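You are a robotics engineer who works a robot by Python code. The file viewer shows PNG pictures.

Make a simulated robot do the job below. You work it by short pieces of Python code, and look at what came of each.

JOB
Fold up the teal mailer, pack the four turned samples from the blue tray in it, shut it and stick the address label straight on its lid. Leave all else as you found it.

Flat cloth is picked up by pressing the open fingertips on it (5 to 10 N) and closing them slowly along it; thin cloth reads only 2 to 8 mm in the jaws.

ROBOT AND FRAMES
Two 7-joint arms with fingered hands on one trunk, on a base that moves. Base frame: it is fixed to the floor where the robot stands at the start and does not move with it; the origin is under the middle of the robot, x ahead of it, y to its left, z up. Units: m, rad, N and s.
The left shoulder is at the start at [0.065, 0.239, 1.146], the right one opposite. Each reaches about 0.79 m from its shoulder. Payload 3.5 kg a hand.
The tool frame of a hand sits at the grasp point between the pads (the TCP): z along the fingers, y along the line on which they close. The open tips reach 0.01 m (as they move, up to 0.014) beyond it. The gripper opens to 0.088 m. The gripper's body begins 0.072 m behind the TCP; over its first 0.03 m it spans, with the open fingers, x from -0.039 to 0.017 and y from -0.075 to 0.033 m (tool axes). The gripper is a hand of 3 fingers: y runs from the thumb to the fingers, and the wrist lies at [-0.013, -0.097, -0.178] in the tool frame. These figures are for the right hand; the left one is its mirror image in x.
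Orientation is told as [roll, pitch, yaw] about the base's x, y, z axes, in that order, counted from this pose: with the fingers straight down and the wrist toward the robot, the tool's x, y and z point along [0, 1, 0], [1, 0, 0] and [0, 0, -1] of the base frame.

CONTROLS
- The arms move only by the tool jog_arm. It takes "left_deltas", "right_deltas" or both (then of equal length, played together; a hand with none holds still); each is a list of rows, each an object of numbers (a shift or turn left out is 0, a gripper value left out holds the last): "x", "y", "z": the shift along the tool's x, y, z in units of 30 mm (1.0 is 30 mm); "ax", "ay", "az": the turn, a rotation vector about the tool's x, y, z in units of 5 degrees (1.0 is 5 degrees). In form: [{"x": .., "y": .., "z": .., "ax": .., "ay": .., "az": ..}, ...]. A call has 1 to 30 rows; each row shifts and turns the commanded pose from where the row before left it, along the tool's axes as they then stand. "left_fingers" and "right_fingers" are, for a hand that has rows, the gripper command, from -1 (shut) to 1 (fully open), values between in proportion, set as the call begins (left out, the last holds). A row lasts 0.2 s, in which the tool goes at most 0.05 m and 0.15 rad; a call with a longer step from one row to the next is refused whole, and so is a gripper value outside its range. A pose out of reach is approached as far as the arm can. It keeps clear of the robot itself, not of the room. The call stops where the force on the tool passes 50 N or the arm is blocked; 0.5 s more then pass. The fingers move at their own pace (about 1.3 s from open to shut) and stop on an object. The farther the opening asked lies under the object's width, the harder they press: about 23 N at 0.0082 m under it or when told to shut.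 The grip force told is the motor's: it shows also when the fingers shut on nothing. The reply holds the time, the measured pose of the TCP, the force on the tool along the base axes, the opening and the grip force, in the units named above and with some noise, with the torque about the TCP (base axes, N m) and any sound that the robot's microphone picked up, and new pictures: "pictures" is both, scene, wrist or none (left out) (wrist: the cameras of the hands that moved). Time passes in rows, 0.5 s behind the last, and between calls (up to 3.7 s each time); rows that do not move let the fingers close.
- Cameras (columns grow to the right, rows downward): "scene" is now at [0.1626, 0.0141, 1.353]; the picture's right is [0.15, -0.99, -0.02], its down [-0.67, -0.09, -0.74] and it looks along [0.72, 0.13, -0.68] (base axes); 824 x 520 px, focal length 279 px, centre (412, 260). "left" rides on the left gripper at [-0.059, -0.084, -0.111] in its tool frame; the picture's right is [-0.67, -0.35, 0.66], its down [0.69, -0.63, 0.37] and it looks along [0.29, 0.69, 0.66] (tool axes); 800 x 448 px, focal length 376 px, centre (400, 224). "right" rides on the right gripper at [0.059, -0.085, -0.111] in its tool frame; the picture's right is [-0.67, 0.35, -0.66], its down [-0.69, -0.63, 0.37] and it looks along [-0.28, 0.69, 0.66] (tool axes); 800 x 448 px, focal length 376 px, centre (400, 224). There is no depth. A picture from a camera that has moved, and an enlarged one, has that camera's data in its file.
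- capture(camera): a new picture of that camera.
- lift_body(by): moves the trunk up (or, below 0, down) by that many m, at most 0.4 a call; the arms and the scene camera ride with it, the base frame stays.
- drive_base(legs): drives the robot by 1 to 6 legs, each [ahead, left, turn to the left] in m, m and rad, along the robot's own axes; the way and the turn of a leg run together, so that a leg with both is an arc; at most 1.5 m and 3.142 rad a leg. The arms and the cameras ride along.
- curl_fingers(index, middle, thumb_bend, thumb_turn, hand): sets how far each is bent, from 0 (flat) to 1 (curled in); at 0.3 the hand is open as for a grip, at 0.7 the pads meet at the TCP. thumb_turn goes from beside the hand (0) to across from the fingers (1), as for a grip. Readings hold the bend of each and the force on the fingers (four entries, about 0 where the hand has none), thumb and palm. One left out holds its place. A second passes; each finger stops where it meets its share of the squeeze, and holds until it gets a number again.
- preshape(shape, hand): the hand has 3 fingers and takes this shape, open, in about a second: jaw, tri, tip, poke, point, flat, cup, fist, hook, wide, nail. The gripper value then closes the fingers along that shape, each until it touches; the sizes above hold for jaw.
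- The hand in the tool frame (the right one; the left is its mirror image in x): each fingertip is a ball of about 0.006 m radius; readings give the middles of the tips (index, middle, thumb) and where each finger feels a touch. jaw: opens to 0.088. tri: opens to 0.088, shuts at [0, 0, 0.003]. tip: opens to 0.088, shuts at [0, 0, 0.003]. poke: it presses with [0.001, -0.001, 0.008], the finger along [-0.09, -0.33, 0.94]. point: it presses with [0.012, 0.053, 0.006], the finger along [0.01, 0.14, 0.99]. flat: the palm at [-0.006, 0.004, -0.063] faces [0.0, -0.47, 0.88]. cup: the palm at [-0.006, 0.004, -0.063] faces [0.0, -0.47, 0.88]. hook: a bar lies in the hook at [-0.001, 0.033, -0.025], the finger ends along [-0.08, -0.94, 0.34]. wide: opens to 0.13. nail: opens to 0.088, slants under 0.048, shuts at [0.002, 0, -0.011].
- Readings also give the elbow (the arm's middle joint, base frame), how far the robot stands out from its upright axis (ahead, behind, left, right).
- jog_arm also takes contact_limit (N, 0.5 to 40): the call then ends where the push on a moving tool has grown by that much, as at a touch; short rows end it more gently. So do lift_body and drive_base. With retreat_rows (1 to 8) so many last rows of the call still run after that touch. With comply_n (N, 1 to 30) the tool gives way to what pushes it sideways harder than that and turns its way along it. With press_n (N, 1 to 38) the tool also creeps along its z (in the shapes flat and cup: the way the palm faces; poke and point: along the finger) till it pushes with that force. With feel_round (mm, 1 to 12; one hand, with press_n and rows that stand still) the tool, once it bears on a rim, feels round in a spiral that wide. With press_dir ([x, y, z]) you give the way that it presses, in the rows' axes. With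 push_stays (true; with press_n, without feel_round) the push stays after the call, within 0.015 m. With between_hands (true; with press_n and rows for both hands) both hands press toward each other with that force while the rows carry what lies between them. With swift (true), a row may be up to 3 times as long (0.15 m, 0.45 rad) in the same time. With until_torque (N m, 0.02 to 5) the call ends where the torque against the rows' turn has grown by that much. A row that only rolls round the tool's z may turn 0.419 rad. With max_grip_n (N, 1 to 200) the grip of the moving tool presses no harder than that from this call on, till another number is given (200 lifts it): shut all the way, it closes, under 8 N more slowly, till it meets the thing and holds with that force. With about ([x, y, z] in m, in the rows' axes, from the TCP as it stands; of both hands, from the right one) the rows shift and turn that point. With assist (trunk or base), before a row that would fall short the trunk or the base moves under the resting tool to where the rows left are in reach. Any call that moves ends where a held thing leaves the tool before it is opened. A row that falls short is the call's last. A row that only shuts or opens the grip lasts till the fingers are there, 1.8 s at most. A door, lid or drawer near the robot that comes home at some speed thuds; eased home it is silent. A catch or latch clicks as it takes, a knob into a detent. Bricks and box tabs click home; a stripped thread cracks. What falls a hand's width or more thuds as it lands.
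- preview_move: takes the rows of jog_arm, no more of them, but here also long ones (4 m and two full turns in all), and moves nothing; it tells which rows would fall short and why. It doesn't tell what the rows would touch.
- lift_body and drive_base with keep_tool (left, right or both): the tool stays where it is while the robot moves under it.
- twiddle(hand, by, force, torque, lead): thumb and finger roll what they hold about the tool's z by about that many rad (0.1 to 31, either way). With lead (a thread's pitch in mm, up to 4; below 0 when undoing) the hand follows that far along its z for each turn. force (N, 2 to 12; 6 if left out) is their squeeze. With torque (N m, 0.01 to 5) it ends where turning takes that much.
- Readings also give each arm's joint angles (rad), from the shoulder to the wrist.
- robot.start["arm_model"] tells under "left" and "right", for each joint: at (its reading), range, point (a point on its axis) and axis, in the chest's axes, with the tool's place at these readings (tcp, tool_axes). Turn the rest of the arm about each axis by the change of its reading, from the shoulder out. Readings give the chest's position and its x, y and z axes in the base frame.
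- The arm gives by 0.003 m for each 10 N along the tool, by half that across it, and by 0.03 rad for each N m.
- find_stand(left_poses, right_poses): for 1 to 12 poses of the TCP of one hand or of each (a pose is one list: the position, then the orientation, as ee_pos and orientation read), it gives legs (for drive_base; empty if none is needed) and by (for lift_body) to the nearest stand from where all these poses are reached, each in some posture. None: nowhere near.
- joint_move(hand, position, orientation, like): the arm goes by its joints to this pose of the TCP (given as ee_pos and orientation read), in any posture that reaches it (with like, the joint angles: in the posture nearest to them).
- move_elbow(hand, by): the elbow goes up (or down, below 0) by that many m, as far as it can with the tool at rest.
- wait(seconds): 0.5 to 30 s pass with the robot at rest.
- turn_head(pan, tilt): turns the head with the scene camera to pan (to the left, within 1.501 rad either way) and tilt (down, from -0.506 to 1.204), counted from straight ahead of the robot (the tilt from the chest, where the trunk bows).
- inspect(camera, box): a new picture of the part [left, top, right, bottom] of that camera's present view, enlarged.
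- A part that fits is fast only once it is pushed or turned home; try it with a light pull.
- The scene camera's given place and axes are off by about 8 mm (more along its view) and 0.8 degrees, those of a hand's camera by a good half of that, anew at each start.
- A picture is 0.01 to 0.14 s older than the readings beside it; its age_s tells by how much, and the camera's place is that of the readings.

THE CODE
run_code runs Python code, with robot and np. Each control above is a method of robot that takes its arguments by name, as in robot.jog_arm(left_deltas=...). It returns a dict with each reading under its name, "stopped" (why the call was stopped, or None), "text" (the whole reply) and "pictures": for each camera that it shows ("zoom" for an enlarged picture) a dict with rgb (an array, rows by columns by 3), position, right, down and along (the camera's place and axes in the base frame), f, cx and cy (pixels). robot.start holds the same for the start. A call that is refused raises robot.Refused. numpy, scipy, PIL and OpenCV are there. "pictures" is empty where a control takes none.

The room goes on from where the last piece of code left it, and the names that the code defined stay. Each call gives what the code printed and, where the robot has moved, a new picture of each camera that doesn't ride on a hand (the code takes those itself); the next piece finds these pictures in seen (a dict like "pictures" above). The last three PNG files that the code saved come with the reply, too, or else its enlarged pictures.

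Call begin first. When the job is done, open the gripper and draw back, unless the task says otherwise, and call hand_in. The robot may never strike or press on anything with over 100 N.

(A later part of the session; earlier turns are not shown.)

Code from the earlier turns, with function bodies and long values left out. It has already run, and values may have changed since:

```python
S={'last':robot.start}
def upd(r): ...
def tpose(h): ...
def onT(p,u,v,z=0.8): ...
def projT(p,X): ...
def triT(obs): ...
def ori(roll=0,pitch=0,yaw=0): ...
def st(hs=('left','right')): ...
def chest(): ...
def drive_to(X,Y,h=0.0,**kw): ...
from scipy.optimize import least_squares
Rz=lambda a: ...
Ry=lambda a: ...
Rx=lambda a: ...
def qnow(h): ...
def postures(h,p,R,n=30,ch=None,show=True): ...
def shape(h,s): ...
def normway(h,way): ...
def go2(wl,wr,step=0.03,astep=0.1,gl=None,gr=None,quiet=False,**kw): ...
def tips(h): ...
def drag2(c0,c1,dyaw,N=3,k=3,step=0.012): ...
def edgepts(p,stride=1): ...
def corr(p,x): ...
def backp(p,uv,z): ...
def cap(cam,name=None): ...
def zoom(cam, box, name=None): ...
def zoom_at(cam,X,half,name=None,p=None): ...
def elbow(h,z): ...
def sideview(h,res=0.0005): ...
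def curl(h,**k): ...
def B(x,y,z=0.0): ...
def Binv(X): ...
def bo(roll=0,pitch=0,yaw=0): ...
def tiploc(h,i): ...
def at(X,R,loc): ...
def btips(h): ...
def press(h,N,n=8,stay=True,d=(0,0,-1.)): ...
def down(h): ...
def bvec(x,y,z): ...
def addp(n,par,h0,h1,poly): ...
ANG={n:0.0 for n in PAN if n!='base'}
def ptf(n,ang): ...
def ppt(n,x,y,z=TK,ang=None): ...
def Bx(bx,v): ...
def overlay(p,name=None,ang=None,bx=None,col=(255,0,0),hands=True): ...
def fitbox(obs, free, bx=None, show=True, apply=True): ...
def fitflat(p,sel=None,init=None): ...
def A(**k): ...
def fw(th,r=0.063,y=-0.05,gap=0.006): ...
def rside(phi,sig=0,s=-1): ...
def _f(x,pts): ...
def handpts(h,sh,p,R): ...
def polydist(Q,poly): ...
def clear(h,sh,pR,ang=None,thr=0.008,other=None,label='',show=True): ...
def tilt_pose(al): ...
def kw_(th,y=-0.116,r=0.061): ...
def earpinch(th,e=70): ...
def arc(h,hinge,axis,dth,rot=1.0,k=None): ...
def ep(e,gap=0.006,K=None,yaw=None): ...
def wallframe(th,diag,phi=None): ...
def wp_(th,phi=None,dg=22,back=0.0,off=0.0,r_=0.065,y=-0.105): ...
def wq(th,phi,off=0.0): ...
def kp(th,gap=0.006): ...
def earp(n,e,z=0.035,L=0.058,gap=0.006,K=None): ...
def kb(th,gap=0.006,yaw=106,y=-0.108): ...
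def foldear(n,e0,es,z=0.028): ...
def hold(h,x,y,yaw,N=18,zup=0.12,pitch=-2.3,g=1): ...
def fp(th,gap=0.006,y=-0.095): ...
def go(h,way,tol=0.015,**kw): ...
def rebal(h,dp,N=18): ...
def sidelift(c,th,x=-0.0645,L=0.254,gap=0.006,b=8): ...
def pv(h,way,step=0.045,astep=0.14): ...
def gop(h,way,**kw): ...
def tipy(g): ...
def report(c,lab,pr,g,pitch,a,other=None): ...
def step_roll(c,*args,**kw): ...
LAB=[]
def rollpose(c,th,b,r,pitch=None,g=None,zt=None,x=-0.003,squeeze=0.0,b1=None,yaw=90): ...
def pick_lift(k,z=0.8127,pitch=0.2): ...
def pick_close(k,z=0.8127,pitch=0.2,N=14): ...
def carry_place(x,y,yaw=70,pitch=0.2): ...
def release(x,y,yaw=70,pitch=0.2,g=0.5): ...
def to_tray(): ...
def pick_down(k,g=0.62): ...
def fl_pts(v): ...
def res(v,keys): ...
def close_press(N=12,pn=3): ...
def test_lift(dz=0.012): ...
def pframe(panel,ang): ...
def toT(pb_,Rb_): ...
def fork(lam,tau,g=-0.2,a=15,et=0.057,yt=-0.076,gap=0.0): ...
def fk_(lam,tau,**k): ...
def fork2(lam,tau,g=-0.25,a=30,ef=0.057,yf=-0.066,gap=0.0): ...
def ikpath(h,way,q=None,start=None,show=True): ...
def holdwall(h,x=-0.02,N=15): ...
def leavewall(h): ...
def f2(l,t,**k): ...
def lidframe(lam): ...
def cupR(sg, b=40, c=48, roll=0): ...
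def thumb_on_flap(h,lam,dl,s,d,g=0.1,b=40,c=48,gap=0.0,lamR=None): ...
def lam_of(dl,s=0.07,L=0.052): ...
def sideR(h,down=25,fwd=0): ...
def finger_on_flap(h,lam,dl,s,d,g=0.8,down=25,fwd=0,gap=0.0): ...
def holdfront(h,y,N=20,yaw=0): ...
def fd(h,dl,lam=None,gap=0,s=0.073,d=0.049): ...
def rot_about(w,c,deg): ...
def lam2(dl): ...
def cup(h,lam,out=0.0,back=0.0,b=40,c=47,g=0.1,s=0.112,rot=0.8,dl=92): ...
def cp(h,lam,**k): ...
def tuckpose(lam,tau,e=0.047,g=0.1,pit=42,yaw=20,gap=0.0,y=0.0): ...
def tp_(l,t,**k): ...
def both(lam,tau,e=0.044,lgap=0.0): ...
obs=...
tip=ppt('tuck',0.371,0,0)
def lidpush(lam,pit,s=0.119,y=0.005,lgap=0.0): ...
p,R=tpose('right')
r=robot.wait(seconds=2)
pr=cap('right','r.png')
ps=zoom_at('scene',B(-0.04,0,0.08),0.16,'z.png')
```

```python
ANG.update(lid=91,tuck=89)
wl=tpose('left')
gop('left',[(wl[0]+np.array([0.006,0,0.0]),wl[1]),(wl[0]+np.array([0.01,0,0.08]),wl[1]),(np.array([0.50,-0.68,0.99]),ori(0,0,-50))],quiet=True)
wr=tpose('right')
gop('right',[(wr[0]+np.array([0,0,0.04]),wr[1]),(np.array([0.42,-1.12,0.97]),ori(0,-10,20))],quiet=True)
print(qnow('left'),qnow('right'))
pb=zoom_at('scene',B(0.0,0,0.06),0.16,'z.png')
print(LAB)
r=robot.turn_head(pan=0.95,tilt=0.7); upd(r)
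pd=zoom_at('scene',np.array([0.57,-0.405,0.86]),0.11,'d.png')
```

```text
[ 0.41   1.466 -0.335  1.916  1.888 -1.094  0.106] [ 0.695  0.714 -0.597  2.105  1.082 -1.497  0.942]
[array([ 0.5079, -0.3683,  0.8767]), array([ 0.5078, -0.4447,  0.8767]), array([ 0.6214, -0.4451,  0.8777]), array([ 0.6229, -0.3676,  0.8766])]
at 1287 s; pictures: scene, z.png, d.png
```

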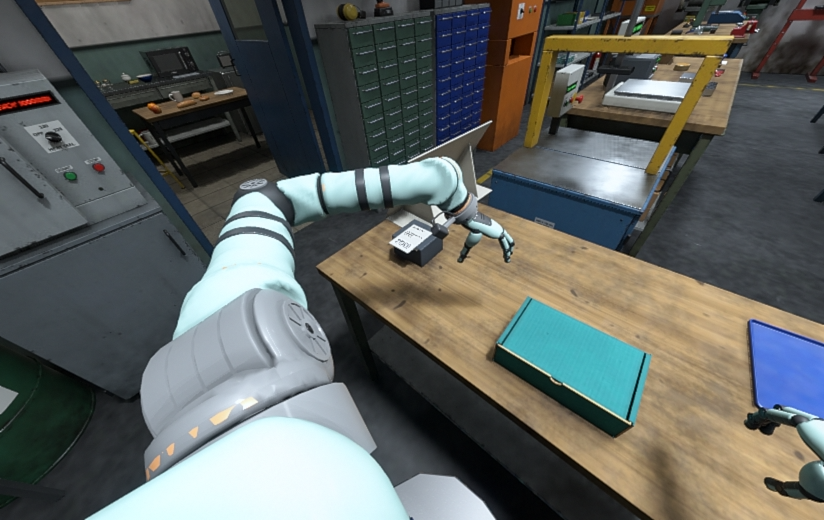

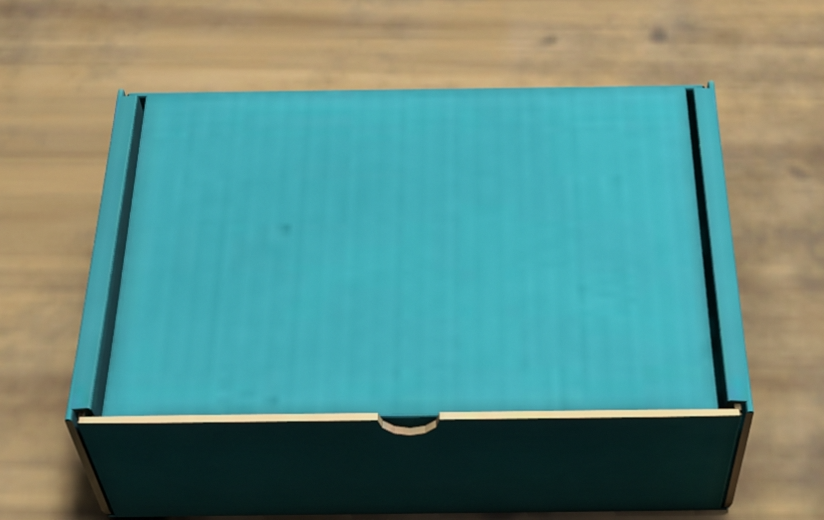

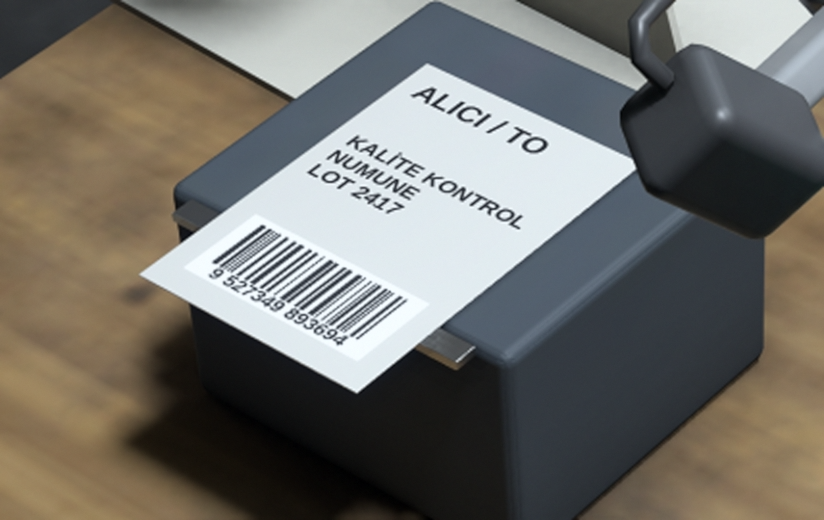

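```python
for nm,(u,v) in {'NL':(139,274),'NR':(358,393),'FL':(427,64),'lipL':(172,216),'lipR':(459,364)}.items(): print(nm,onT(pd,u,v,0.877))
gop('left',[(np.array([0.42,-0.60,1.0]),ori(0,-10,-30))],quiet=True)
r=drive_to(-0.16,-0.72,0.0); chest(); st()
r=robot.turn_head(pan=0.35,tilt=0.7); upd(r)
def Rb(pit,yaw=0): return Rz(yaw)@Ry(pit)@np.column_stack([[0,1.,0],[0,0,-1.],[1.,0,0]])*np.array([1,1,1]) if False else Rz(yaw)@Ry(pit)@np.column_stack([np.cross([0,0,-1.],[1.,0,0]),[0,0,-1.],[1.,0,0]])
P=np.array([0.517,-0.4065,0.877])
print('a'); postures('left',P,ori(0,-65,0),n=25)
print('b'); postures('left',P,Rb(5),n=25)
P2=np.array([0.445,-0.70,0.91])
print('a2'); postures('left',P2,ori(0,-65,0),n=25)
print('b2'); postures('left',P2,Rb(20),n=25)
print(qnow('left'))
```

```text
NL [ 0.5088 -0.3669  0.877 ]
NR [ 0.5083 -0.4438  0.877 ]
FL [ 0.6229 -0.3675  0.877 ]
lipL [ 0.5314 -0.357   0.877 ]
lipR [ 0.5316 -0.4568  0.877 ]
drive None [-0.1632 -0.7208  0.001 ]
chest [-0.1621 -0.7231  1.2017] bow 5.0 travel [-0.277, 0.177] base [-0.1632 -0.7208  0.001 ] out [0.53, 0.253, 0.599, 0.476] elbows [-0.194  -0.1885  1.1746] [ 0.0779 -1.1227  1.0276]
t=1291.0 stopped=None
 left: p=[ 0.2008 -0.3087  0.9999] o=[  0.   -9.6 -17. ] F=[ 0.3 -0.6  0.1] open=0.0809 g=0.1 ff=[0.0, 0.1, 0.0, 0.1, 0.1, 0.0]
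 right: p=[ 0.318  -0.8141  0.971 ] o=[  0.3 -10.2  32.9] F=[-0.9 -0.2 -0.4] open=0.0488 g=0.0 ff=[0.0, 0.1, 0.1, 0.1, 0.1, 0.1]
a
   [ 0.59  0.5  -0.47  0.9   0.85  0.65 -0.47] 0.86 [ 0.05 -0.37  0.98]
   [ 0.55  0.39 -0.2   0.89  0.46  0.54 -0.26] 0.79 [ 0.04 -0.39  0.96]
   [ 0.55  0.18  0.24  0.89 -0.41  0.5   0.24] 0.58 [ 0.04 -0.44  0.95]
   [ 0.63  0.01  0.66  0.9  -1.15  0.64  0.54] 0.41 [ 0.06 -0.48  0.95]
   [ 0.74 -0.09  1.01  0.9   1.98 -0.81 -2.12] 0.31 [ 0.07 -0.51  0.97]
   [ 0.95 -0.15  1.55  0.91  1.62 -1.08 -2.05] 0.25 [ 0.1  -0.54  1.  ]
   [ 1.2   0.66 -2.19  0.9  -0.28 -1.47 -2.88] 0.12 [ 0.15 -0.37  1.1 ]
   [ 0.65  0.6  -0.74  0.9  -1.6  -0.78  2.96] 0.04 [ 0.06 -0.35  1.  ]
b
   [ 0.87  0.83 -0.97  1.24  0.73 -0.76 -2.06] 0.95 [ 0.1  -0.31  1.07]
   [ 1.25  0.92 -1.69  1.24  0.63 -0.54 -1.51] 0.88 [ 0.14 -0.31  1.15]
   [ 0.72  0.69 -0.61  1.23  0.7  -0.88 -2.3 ] 0.7 [ 0.08 -0.33  1.03]
   [ 1.42  0.87 -2.02  1.24  0.49 -0.45 -1.16] 0.55 [ 0.15 -0.34  1.18]
   [ 1.42 -0.24  2.01  1.24 -0.17 -0.91  2.01] 0.16 [ 0.15 -0.6   1.1 ]
   [ 0.83 -0.17  0.88  1.23  2.73  1.11 -0.92] 0.14 [ 0.09 -0.54  0.99]
   [ 1.12 -0.28  1.45  1.24 -0.01 -1.03  2.41] 0.12 [ 0.12 -0.59  1.04]
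   [ 1.12  0.92 -1.46  1.24 -2.76  0.6   1.13] 0.1 [ 0.12 -0.31  1.13]
a2
   [ 0.89  0.3  -1.3   1.24  1.69  1.48 -1.58] 0.71 [ 0.11 -0.45  1.  ]
   [ 0.69  0.2  -0.96  1.23 -0.97 -1.19  2.21] 0.6 [ 0.07 -0.47  0.96]
   [ 0.5  -0.01 -0.57  1.22  1.22  0.82 -1.5 ] 0.39 [ 0.02 -0.51  0.93]
   [ 0.5  -0.01 -0.56  1.22 -1.49 -0.82  2.07] 0.39 [ 0.02 -0.51  0.93]
   [ 0.4  -0.24 -0.24  1.22  0.8   0.54 -1.25] 0.17 [-0.02 -0.57  0.93]
   [ 1.56  0.1  -2.4   1.23  0.67 -2.   -2.95] 0.05 [ 0.18 -0.56  1.14]
   [ 0.38 -0.38 -0.03  1.21  0.34  0.43 -0.93] 0.02 [-0.03 -0.6   0.94]
b2
   [ 1.64  0.39 -1.83  1.32  1.34 -1.09 -1.25] 0.74 [ 0.2  -0.49  1.2 ]
   [ 1.07  0.28 -0.96  1.32  0.95 -1.65 -1.55] 0.68 [ 0.15 -0.47  1.05]
   [ 1.78  0.33 -2.05  1.32 -2.2   0.91  1.46] 0.51 [ 0.19 -0.52  1.24]
   [ 0.89  0.08 -0.6   1.31  0.68 -1.76 -1.79] 0.48 [ 0.11 -0.51  1.  ]
[-0.625  1.375  0.567  2.206  1.595 -0.834  0.3  ]
at 1292 s; pictures: scene
```

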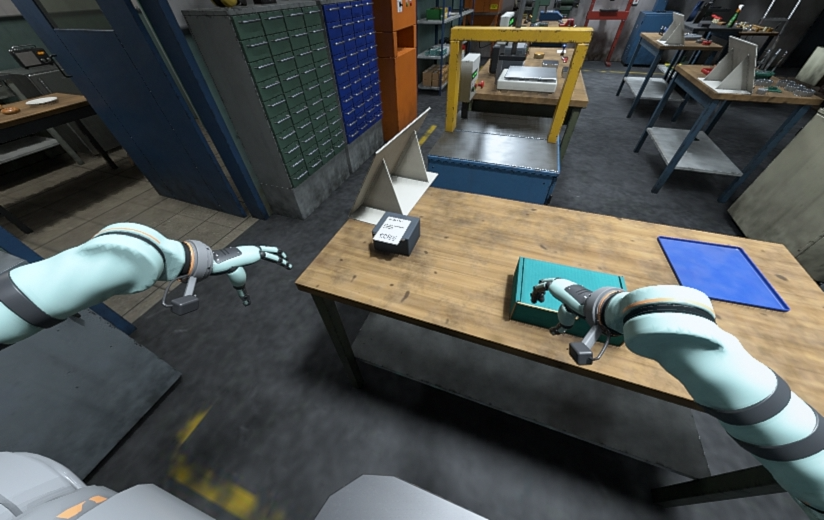

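```python
gop('right',[(np.array([0.36,-0.98,0.98]),ori(0,-10,25))],quiet=True)
P0=np.array([0.44,-0.4065,0.90])
way=[(np.array([0.36,-0.42,1.0]),ori(0,0,-60)),(np.array([0.38,-0.42,0.99]),ori(0,0,-120)),(np.array([0.42,-0.41,0.97]),Rb(50,-10)),(np.array([0.44,-0.4065,0.93]),Rb(20)),(P0,Rb(4))]
ikpath('left',way); print(pv('left',way+[(P,Rb(4))]))
```

```text
[ 0.82  1.14 -0.52  1.53  2.11 -1.47 -0.24] err 0.0000 margin 0.37 elbow [ 0.05 -0.24  1.13]
   [ 1.21  0.78 -0.67  0.74  2.68 -2.46 -0.92] err 0.0001 margin 0.19 elbow [ 0.15 -0.35  1.15]
   [ 1.1   0.96 -0.82  1.35  1.95 -1.99 -2.14] err 0.0001 margin 0.20 elbow [ 0.12 -0.3   1.15]
   [ 0.76  0.98 -0.71  1.64  1.18 -1.35 -2.04] err 0.0000 margin 0.87 elbow [ 0.06 -0.27  1.09]
   [ 0.58  0.93 -0.7   1.67  0.65 -1.   -1.96] err 0.0000 margin 0.84 elbow [ 0.03 -0.27  1.05]
True
at 1295 s; pictures: scene
```

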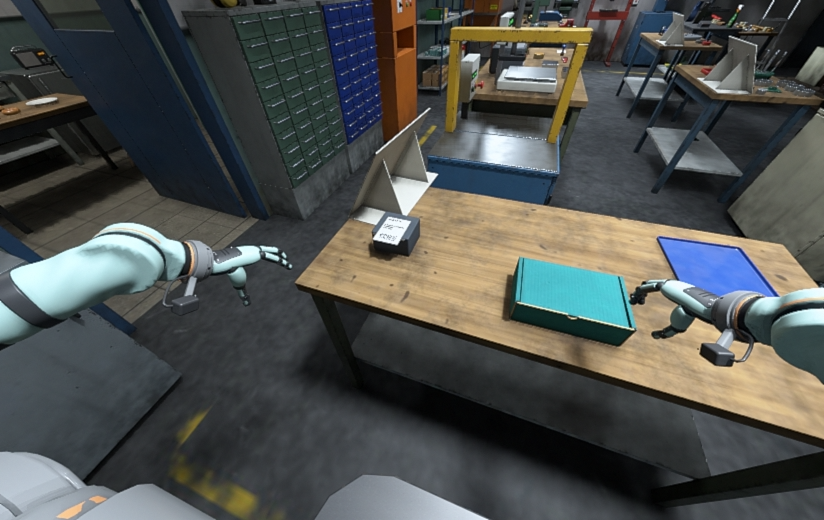

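```python
r=gop('left',way+[(np.array([0.465,-0.4065,0.879]),Rb(3))],grip=-0.4)
print(qnow('left'))
wl1=cap('left','l.png')
import cv2
from PIL import Image
im=wl1['rgb'].copy()
for X in LAB:
    u=projT(wl1,X); cv2.circle(im,(int(u[0]),int(u[1])),3,(255,0,0),-1)
Image.fromarray(im).save('lo.png')
pd=zoom_at('scene',np.array([0.54,-0.405,0.87]),0.11,'d.png')
```

```text
t=1304.8 stopped=None
 left: p=[ 0.4655 -0.4057  0.879 ] o=[ -4.1  86.9 176.2] F=[0.3 0.4 0. ] open=0.0282 g=0.2 ff=[0.1, 0.0, 0.0, 0.0, 0.1, 0.0]
[ 0.442  0.55  -0.257  1.525  0.581 -1.059 -2.438]
at 1305 s; pictures: scene, l.png, lo.png, d.png
```

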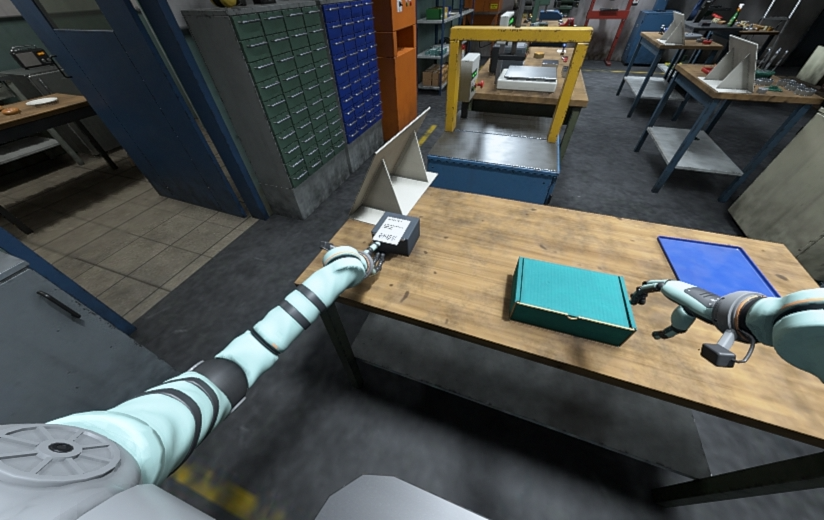

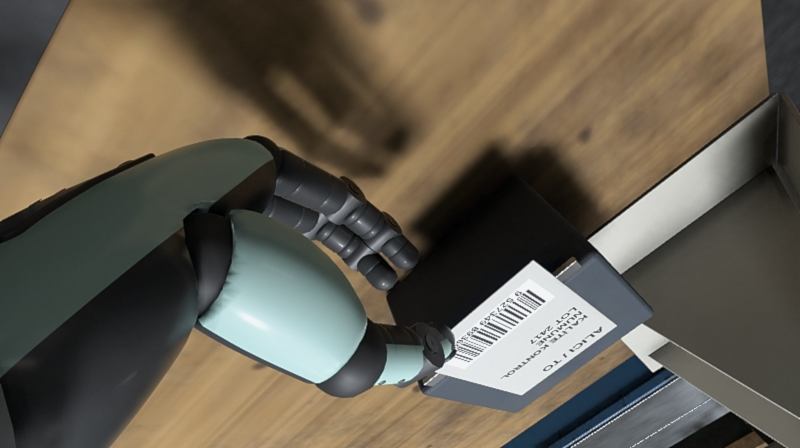

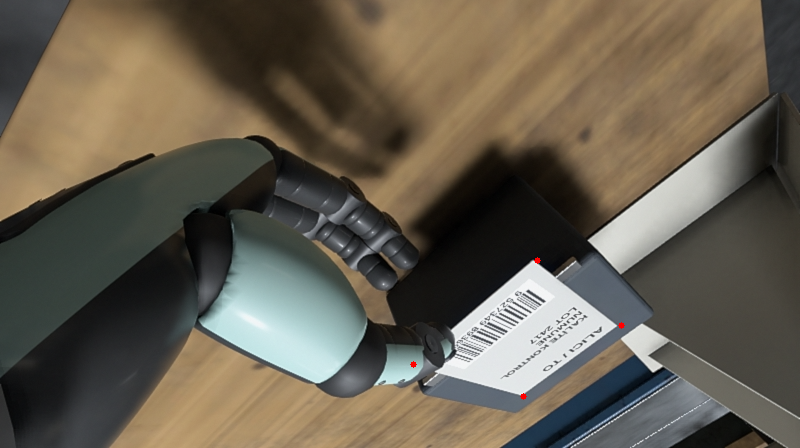

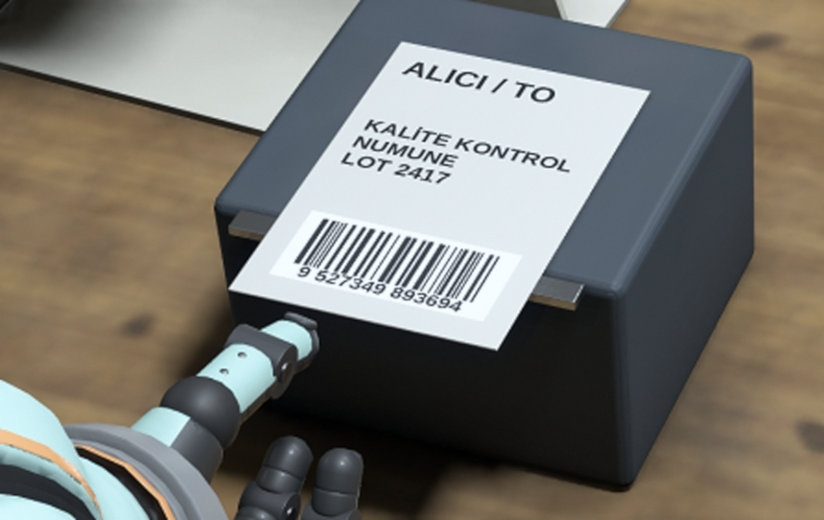

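```python
for a,b in [((533,260),(229,291)),((617,325),(401,42)),((520,396),(651,91))]:
    print(triT([(wl1,*a),(pd,*b)]), onT(wl1,*a,0.877), onT(pd,*b,0.877))
PG=np.array([0.5165,-0.4062,0.8768]); RG=Rb(0)
r=go('left',[(PG,RG)],step=0.006,contact_limit=2.5)
print(tips('left'))
wl2=cap('left','l.png')
pd=zoom_at('scene',np.array([0.54,-0.405,0.87]),0.11,'d.png')
```

```text
(array([ 0.5063, -0.3691,  0.8771]), [array([1.8, 0.9]), array([0.6, 3.1])]) [ 0.505  -0.3693  0.877 ] [ 0.5074 -0.3684  0.877 ]
(array([ 0.6225, -0.3686,  0.876 ]), [array([1.8, 0.5]), array([1.7, 3.1])]) [ 0.6174 -0.3689  0.877 ] [ 0.6225 -0.3681  0.877 ]
(array([ 0.6199, -0.4458,  0.8776]), [array([1.8, 1. ]), array([1.4, 4.3])]) [ 0.6184 -0.446   0.877 ] [ 0.6225 -0.4445  0.877 ]
t=1307.2 stopped=None
 left: p=[ 0.5168 -0.4089  0.8779] o=[  25.    89.9 -155.4] F=[-0.5  0.4  0.4] open=0.0282 g=0.1 ff=[0.1, 0.0, 0.1, 0.0, 0.0, 0.1]
[[ 0.5195 -0.4034  0.8586]
 [ 0.5195 -0.4177  0.8592]
 [ 0.5192 -0.4091  0.8982]]
at 1307 s; pictures: scene, l.png, d.png
```

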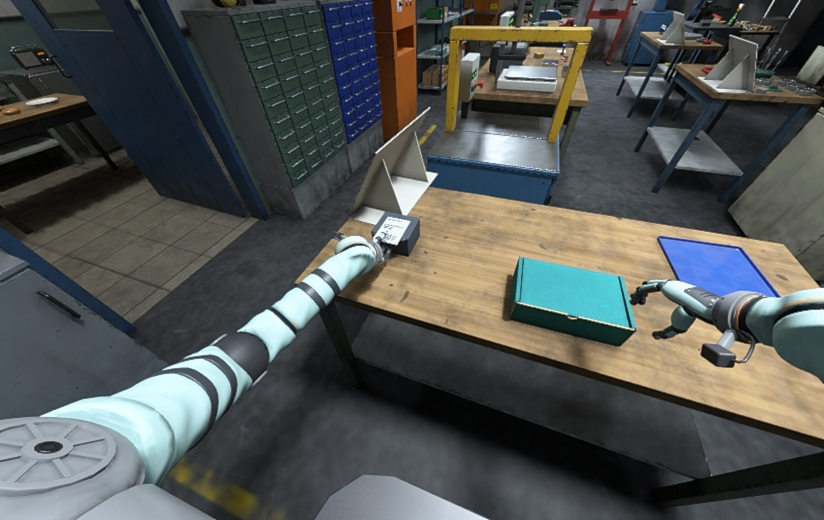

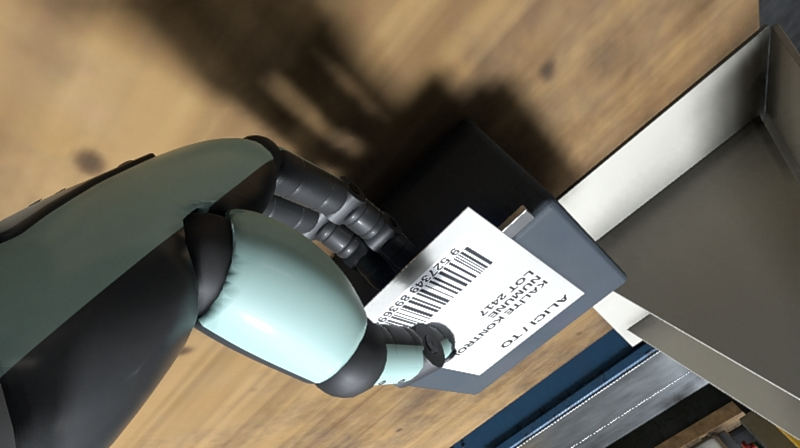

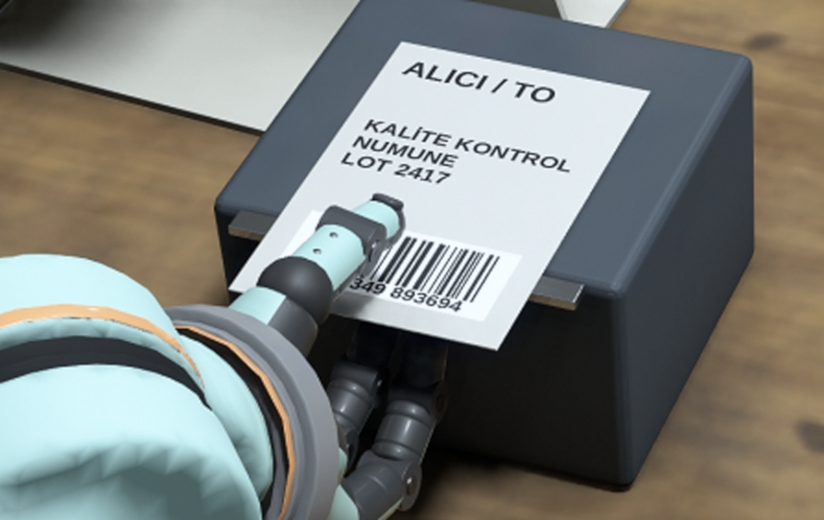

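```python
r=robot.jog_arm(left_deltas=[{}]*8,left_fingers=-1,max_grip_n=12); upd(r); st(['left']); print(tips('left'),S['last'].get('left_touch'))
wl3=cap('left','l1.png')
r=go('left',[(PG+np.array([-0.004,0,0.004]),RG),(PG+np.array([-0.012,0,0.012]),RG)],step=0.002,contact_limit=4)
print([l for l in r['text'].split('\n') if 'sound' in l or 'hear' in l])
wl4=cap('left','l.png')
pd=zoom_at('scene',np.array([0.54,-0.405,0.87]),0.11,'d.png')
```

```text
t=1310.2 stopped=None
 left: p=[ 0.5164 -0.4086  0.8774] o=[  21.1   90.  -159.3] F=[-0.5  0.6  0.1] open=0.0002 g=12.2 ff=[7.7, 2.8, 0.1, 0.1, 10.6, 0.1]
[[ 0.519  -0.4054  0.8765]
 [ 0.5181 -0.4166  0.8738]
 [ 0.5183 -0.4099  0.8827]] [[-0.0035, -0.0012, 0.0021], [0.0085, 0.0002, 0.0019], [0.0, -0.0011, 0.0015]]
t=1312.4 stopped=None
 left: p=[ 0.5053 -0.4046  0.8878] o=[ -0.9  89.8 179.3] F=[-0.1  0.1  0.7] open=0.0002 g=12.1 ff=[7.9, 2.4, 0.0, 0.0, 10.4, 0.0]
[]
at 1312 s; pictures: scene, l1.png, l.png, d.png
```

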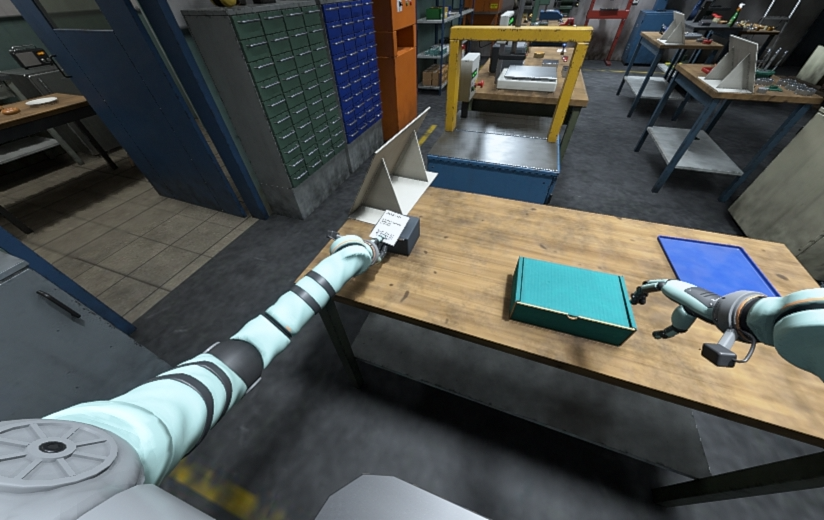

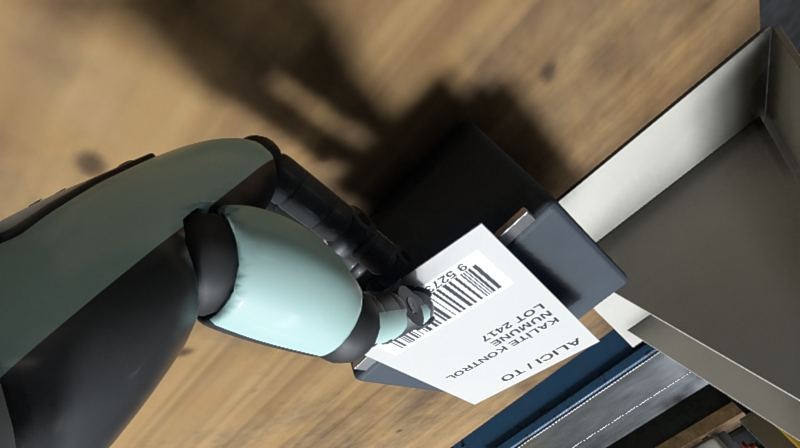

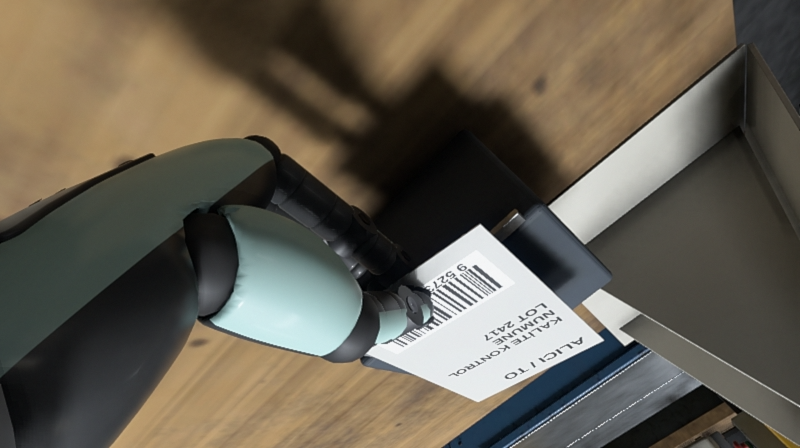

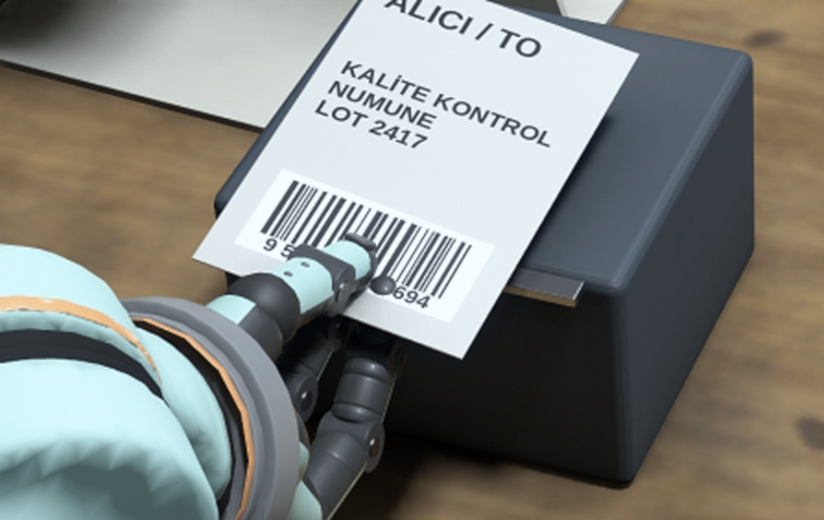

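```python
r=robot.jog_arm(left_deltas=[{}]*4,left_fingers=-1,max_grip_n=6); upd(r); st(['left']); print(S['last']['left_fingertips'])
r=go('left',[(PG+np.array([-0.04,0,0.04]),RG),(np.array([0.44,-0.55,0.93]),RG)],step=0.015)
wl5=cap('left','l.png')
pd=zoom_at('scene',tpose('left')[0]+np.array([0.04,0,0]),0.10,'d.png')
print(qnow('left'))
```

```text
t=1313.6 stopped=None
 left: p=[ 0.5054 -0.4049  0.8877] o=[  10.    89.8 -169.8] F=[-0.1 -1.1 -0.6] open=0.0002 g=5.5 ff=[4.8, 1.3, 0.0, 0.1, 6.1, 0.0]
[[-0.0044, 0.0009, 0.0033], [0.0088, 0.0053, 0.0023], [0.0003, -0.0064, 0.0022]]
t=1316.7 stopped=None
 left: p=[ 0.4393 -0.5519  0.9308] o=[149.9  89.6 -29.9] F=[-0.5  0.4  0.1] open=0.0002 g=6.3 ff=[5.0, 1.2, 0.0, 0.1, 6.3, 0.0]
[ 0.475  0.274 -0.358  1.752  0.332 -1.391 -2.171]
at 1317 s; pictures: scene, l.png, d.png
```

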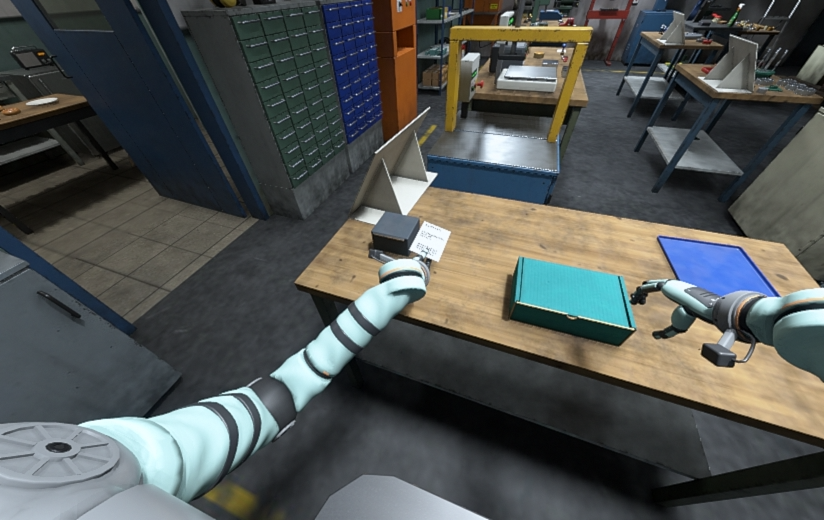

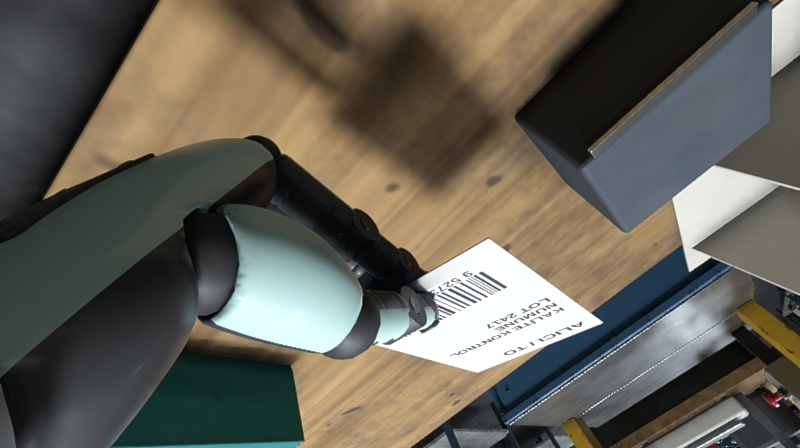

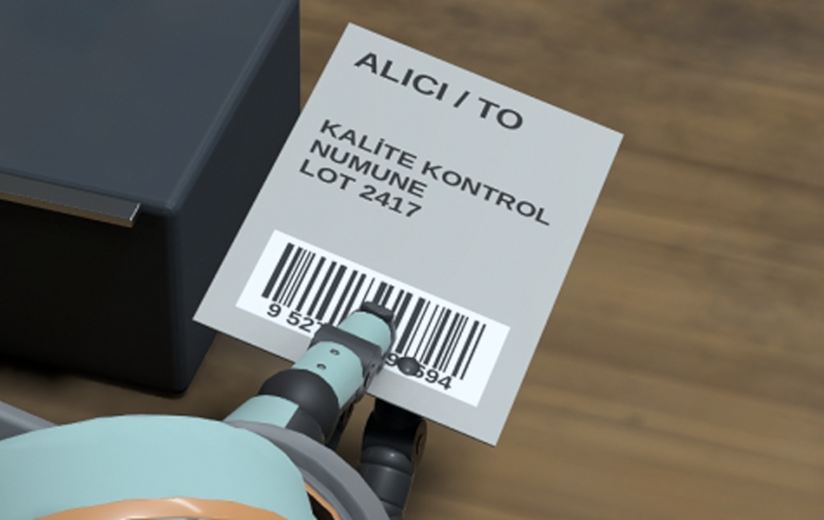

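```python
LC={'NL':np.array([-0.057,0.03825,0]),'NR':np.array([-0.057,-0.03825,0]),'FR':np.array([0.057,-0.03825,0]),'FL':np.array([0.057,0.03825,0])}
def fitlab(obs,x0=None):
    if x0 is None: x0=list(tpose('left')[0]+np.array([0.047,0,0]))+[0,0,0]
    def res(v):
        R=Rz(v[5])@Ry(v[4])@Rx(v[3]); o=[]
        for p,k,u,w in obs: o+=list((np.array(projT(p,v[:3]+R@LC[k]))[:2]-np.array([u,w]))*(376/p['f'] if p['f']>500 else 1)*(2.0 if p['f']>500 else 1))
        return o
    s=least_squares(res,x0,x_scale=[.001]*3+[1]*3); v=s.x
    print('label',v[:3].round(4),'rpy',v[3:].round(1),'res',np.round(s.fun,1))
    return v[:3],Rz(v[5])@Ry(v[4])@Rx(v[3])
lp,lR=fitlab([(wl5,'NL',489,238),(wl5,'FL',602,322),(wl5,'FR',477,373),(pd,'NL',193,319),(pd,'NR',495,446),(pd,'FR',624,134),(pd,'FL',349,22)])
hp_,hR_=tpose('left'); LH=(hR_.T@(lp-hp_),hR_.T@lR); print(LH)
obs=[(pb,'base',-0.0775,0.121,107,515),(pb,'base',-0.0775,-0.121,729,508),(pb,'F',-0.1512,0.1175,73,422),(pb,'F',-0.1512,-0.1175,746,413),(pb,'oL',0.079,0.1935,120,91),(pb,'oR',0.079,-0.1935,713,82),(pb,'lid',0.151,0.1115,146,95),(pb,'lid',0.151,-0.1115,686,87)]
fitbox(obs,['pose'])
```

```text
label [ 0.4876 -0.5521  0.9351] rpy [13.4 -1.7 -0.5] res [ 1.2  0.   1.4 -0.   0.5  0.6  0.8  1.7  1.7  1.1  0.9  1.7  0.4  2.3]
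(array([ 0.0003, -0.004 ,  0.0484]), array([[ 0.0125, -0.972 ,  0.2346],
       [-0.0232, -0.2349, -0.9718],
       [ 0.9997,  0.0067, -0.0254]]))
box [ 0.491  -0.8979  1.2218] {} res [ 2  0 -1 -1  5  1 -5  2  2  1 -3  2 -1 -3  1 -3]
at 1317 s; pictures: none, as the robot has not moved
```

```python
r=go('left',[(np.array([0.36,-0.60,0.98]),Rb(15))],step=0.02,quiet=True)
r=drive_to(-0.02,-0.94,0.14*57.3 if False else 0.0); chest(); st()
YL=-0.012
def lid_z(x): return float(np.interp(x,[-0.075,0.078],[0.0735,0.0762]))
def labpose(tilt,h=0.0,dx=0.0):
    Rl=Ry(tilt); far=np.array([0.058+dx,YL,lid_z(0.058)+0.0005+h])
    c=far-Rl@np.array([0.057,0,0]); cT,RT_=toT(c,Rl)
    Rh=RT_@LH[1].T; return cT-Rh@LH[0],Rh
for t in (12,16,20,24):
    w=labpose(t); print(t,Binv(w[0]).round(3),end=''); clear('left',-1,w,ANG,thr=0.015)
wR=(B(0.051,YL,lid_z(0.05)+0.012),bo(0,-1,90))
clear('right',-0.1,wR,ANG,thr=0.008,other=(-1,labpose(18)))
ikpath('left',[labpose(18,0.04),labpose(18)]); ikpath('right',[(wR[0]+np.array([0,-0.05,0.06]),wR[1]),wR])
```

```text
drive None [-0.0174 -0.941   0.002 ]
chest [-0.0157 -0.944   1.2035] bow 5.0 travel [-0.278, 0.177] base [-0.0174 -0.941   0.002 ] out [0.575, 0.248, 0.333, 0.556] elbows [ 0.1878 -0.6751  0.9443] [ 0.1641 -1.4213  1.0702]
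t=1321.0 stopped=None
 left: p=[ 0.5064 -0.8159  0.9791] o=[ -0.5  75.1 179.3] F=[-0.   1.2 -0.3] open=0.0002 g=6.0 ff=[4.1, 1.6, 0.1, 0.1, 5.7, 0.0]
 right: p=[ 0.5075 -1.1979  0.9798] o=[  0.1 -10.1  25. ] F=[-0.1 -0.4 -0.8] open=0.0488 g=0.0 ff=[0.0, 0.0, 0.0, 0.0, 0.0, 0.0]
12 [-0.046 -0.013  0.096] left F/idx0:-5 F/idx1:-4 F/mid0:-6 F/mid1:-5 lid/idx0:-4 lid/idx1:-4 lid/idx2:1 lid/mid0:-5 lid/mid1:-6 lid/mid2:2 tuck/idx0:-4 tuck/idx1:-4 tuck/idx2:15 tuck/mid0:-5 tuck/mid1:-5
16 [-0.044 -0.013  0.103] left F/idx0:4 F/idx1:4 F/mid0:1 F/mid1:1 lid/idx0:5 lid/idx1:5 lid/idx2:9 lid/mid0:2 lid/mid1:2 lid/mid2:9 tuck/idx0:5 tuck/idx1:5 tuck/mid0:2 tuck/mid1:2
20 [-0.042 -0.013  0.11 ] left F/idx0:13 F/idx1:13 F/mid0:11 F/mid1:11 lid/idx0:14 lid/idx1:14 lid/mid0:12 lid/mid1:12 tuck/idx0:14 tuck/idx1:14 tuck/mid0:12 tuck/mid1:12
24 [-0.039 -0.013  0.117] left 
 right lid/idx2:4 lid/mid2:3 lid/thb2:3
   [ 0.51  0.06 -0.62  2.01  0.77 -2.22 -1.4 ] err 0.0000 margin 0.46 elbow [ 0.17 -0.72  0.94]
   [ 0.5   0.15 -0.71  1.95  0.69 -2.02 -1.4 ] err 0.0000 margin 0.51 elbow [ 0.17 -0.69  0.93]
   [ 1.16  0.38 -0.68  1.04  1.93 -1.6  -0.48] err 0.0000 margin 0.61 elbow [ 0.32 -1.21  1.09]
   [ 1.17  0.19 -0.69  0.79  1.8  -1.46 -0.65] err 0.0000 margin 0.59 elbow [ 0.31 -1.16  1.08]
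at 1321 s; pictures: scene
```

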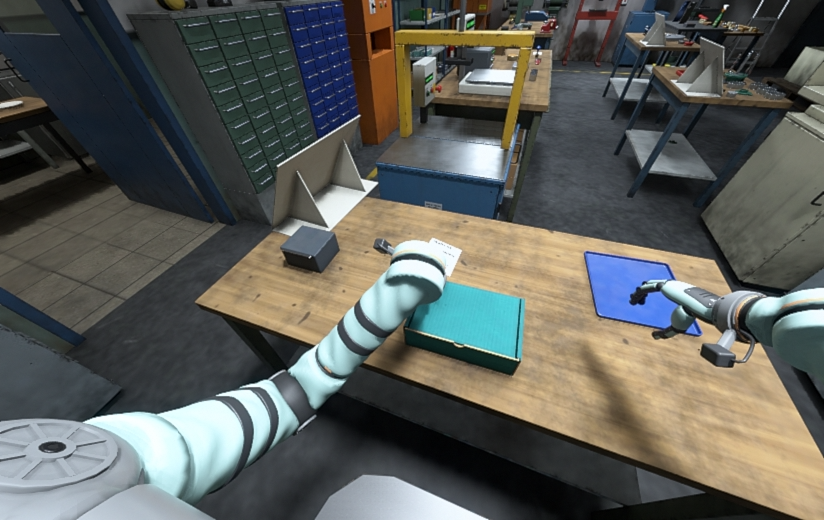

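```python
r=gop('left',[labpose(20,0.05),labpose(20,0.015)],step=0.015,astep=0.06)
r=gop('right',[(wR[0]+np.array([0,-0.10,0.06]),bo(0,-1,80)),(wR[0]+np.array([0,-0.05,0.045]),wR[1])],grip=-0.1)
r=robot.turn_head(pan=0.05,tilt=0.85); upd(r)
def drawlab(p,name,lp=None,lR=None):
    overlay(p,name,hands=False); im=np.array(Image.open(name).convert('RGB'))
    if lp is None:
        hp_,hR_=tpose('left'); lp=hp_+hR_@LH[0]; lR=hR_@LH[1]
    pts=np.array([projT(p,lp+lR@LC[k])[:2] for k in ('NL','NR','FR','FL')])
    cv2.polylines(im,[np.round(pts).astype(np.int32)],True,(0,0,255),1); Image.fromarray(im).save(name)
l6=cap('left'); r6=cap('right'); s6=zoom_at('scene',B(0,0,0.08),0.16)
drawlab(l6,'lo.png'); drawlab(r6,'ro.png'); drawlab(s6,'so.png')
```

```text
t=1324.2 stopped=None
 left: p=[ 0.448  -0.9131  0.9277] o=[  30.6   65.1 -145.2] F=[ 0.   0.  -0.3] open=0.0002 g=5.8 ff=[4.1, 1.4, 0.0, 0.0, 5.5, 0.1]
t=1327.1 stopped=None
 right: p=[ 0.5431 -0.9581  0.9329] o=[ 0.  -0.9 91.3] F=[0.5 0.1 0.6] open=0.0399 g=0.0 ff=[0.0, 0.0, 0.0, 0.1, 0.1, 0.0]
at 1328 s; pictures: scene, lo.png, ro.png, so.png
```

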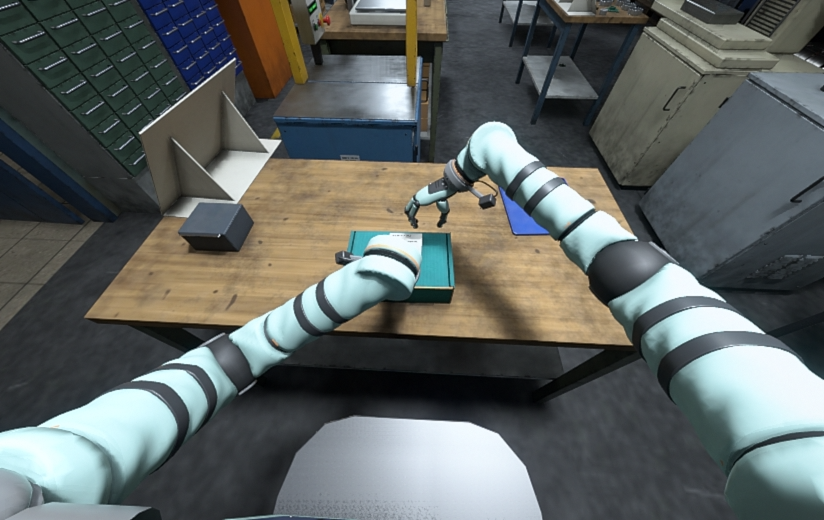

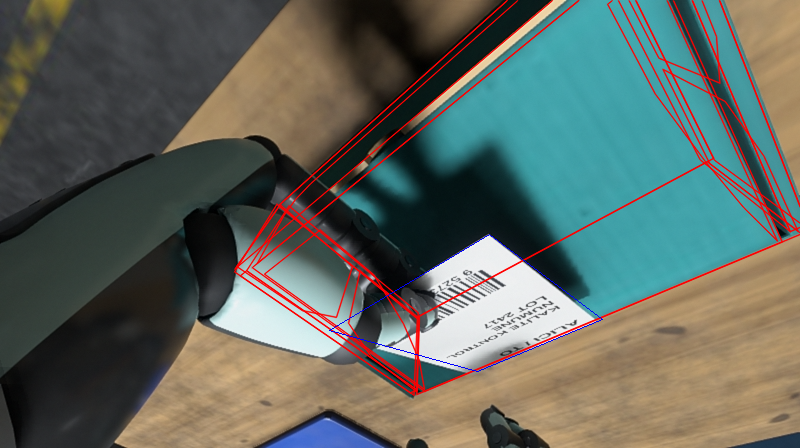

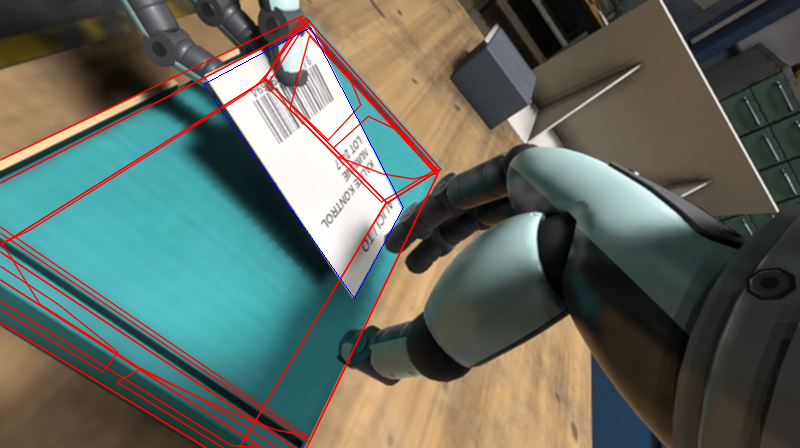

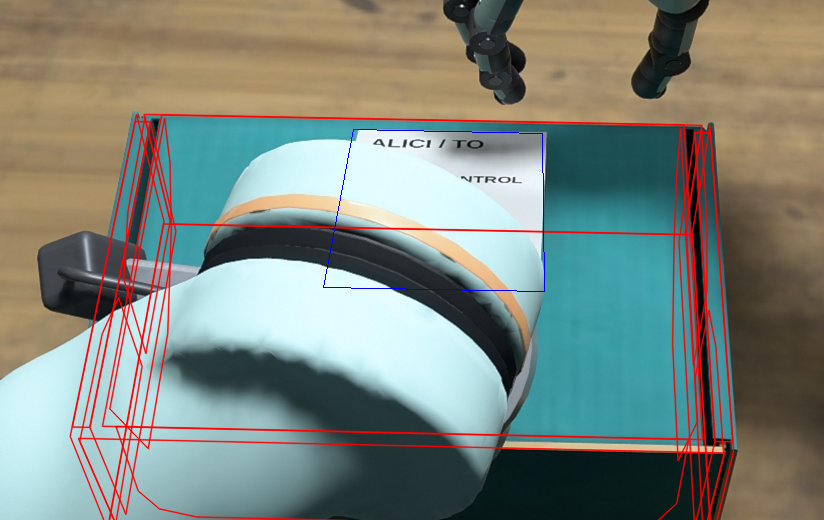

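```python
r=go('left',[labpose(20,0.004),labpose(20,-0.001)],step=0.002,contact_limit=2.5)
r7=cap('right'); drawlab(r7,'ro.png')
wR=(B(0.049,YL,lid_z(0.05)+0.0032+0.0105),bo(0,-1,90))
r=go('right',[(wR[0]+np.array([0,0,0.02]),wR[1])],step=0.01,quiet=True)
r=go('right',[(wR[0]-np.array([0,0,0.004]),wR[1])],step=0.002,contact_limit=2.0)
print(btips('right'),S['last'].get('right_touch'))
l7=cap('left'); drawlab(l7,'lo.png'); r7=cap('right'); drawlab(r7,'ro2.png')
```

```text
t=1331.3 stopped=None
 left: p=[ 0.451  -0.9129  0.9099] o=[  30.2   64.6 -145.7] F=[-0.8  0.2 -0.1] open=0.0002 g=6.1 ff=[4.5, 1.5, 0.0, 0.1, 5.9, 0.0]
   >> stopped in row 13 (right hand): the force on the tool changed by as much as was asked; the commanded pose now lies on the row's line, as far along as the tool got
t=1336.6 stopped=stopped in row 13 (right hand): the force on the tool changed by as much as was asked; the commanded pose now lies on the row's line, as far along as the tool got
 right: p=[ 0.5407 -0.9087  0.8904] o=[ 0.1 -0.9 91.2] F=[0.1 0.3 1. ] open=0.0393 g=0.1 ff=[0.0, 0.0, 0.0, 0.1, 0.2, 0.0]
[[ 0.0448  0.0134  0.0867]
 [ 0.0591  0.0134  0.0863]
 [ 0.0499 -0.0375  0.0859]] [None, None, [0.0024, -0.0292, 0.0102]]
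at 1337 s; pictures: scene, ro.png, lo.png, ro2.png
```

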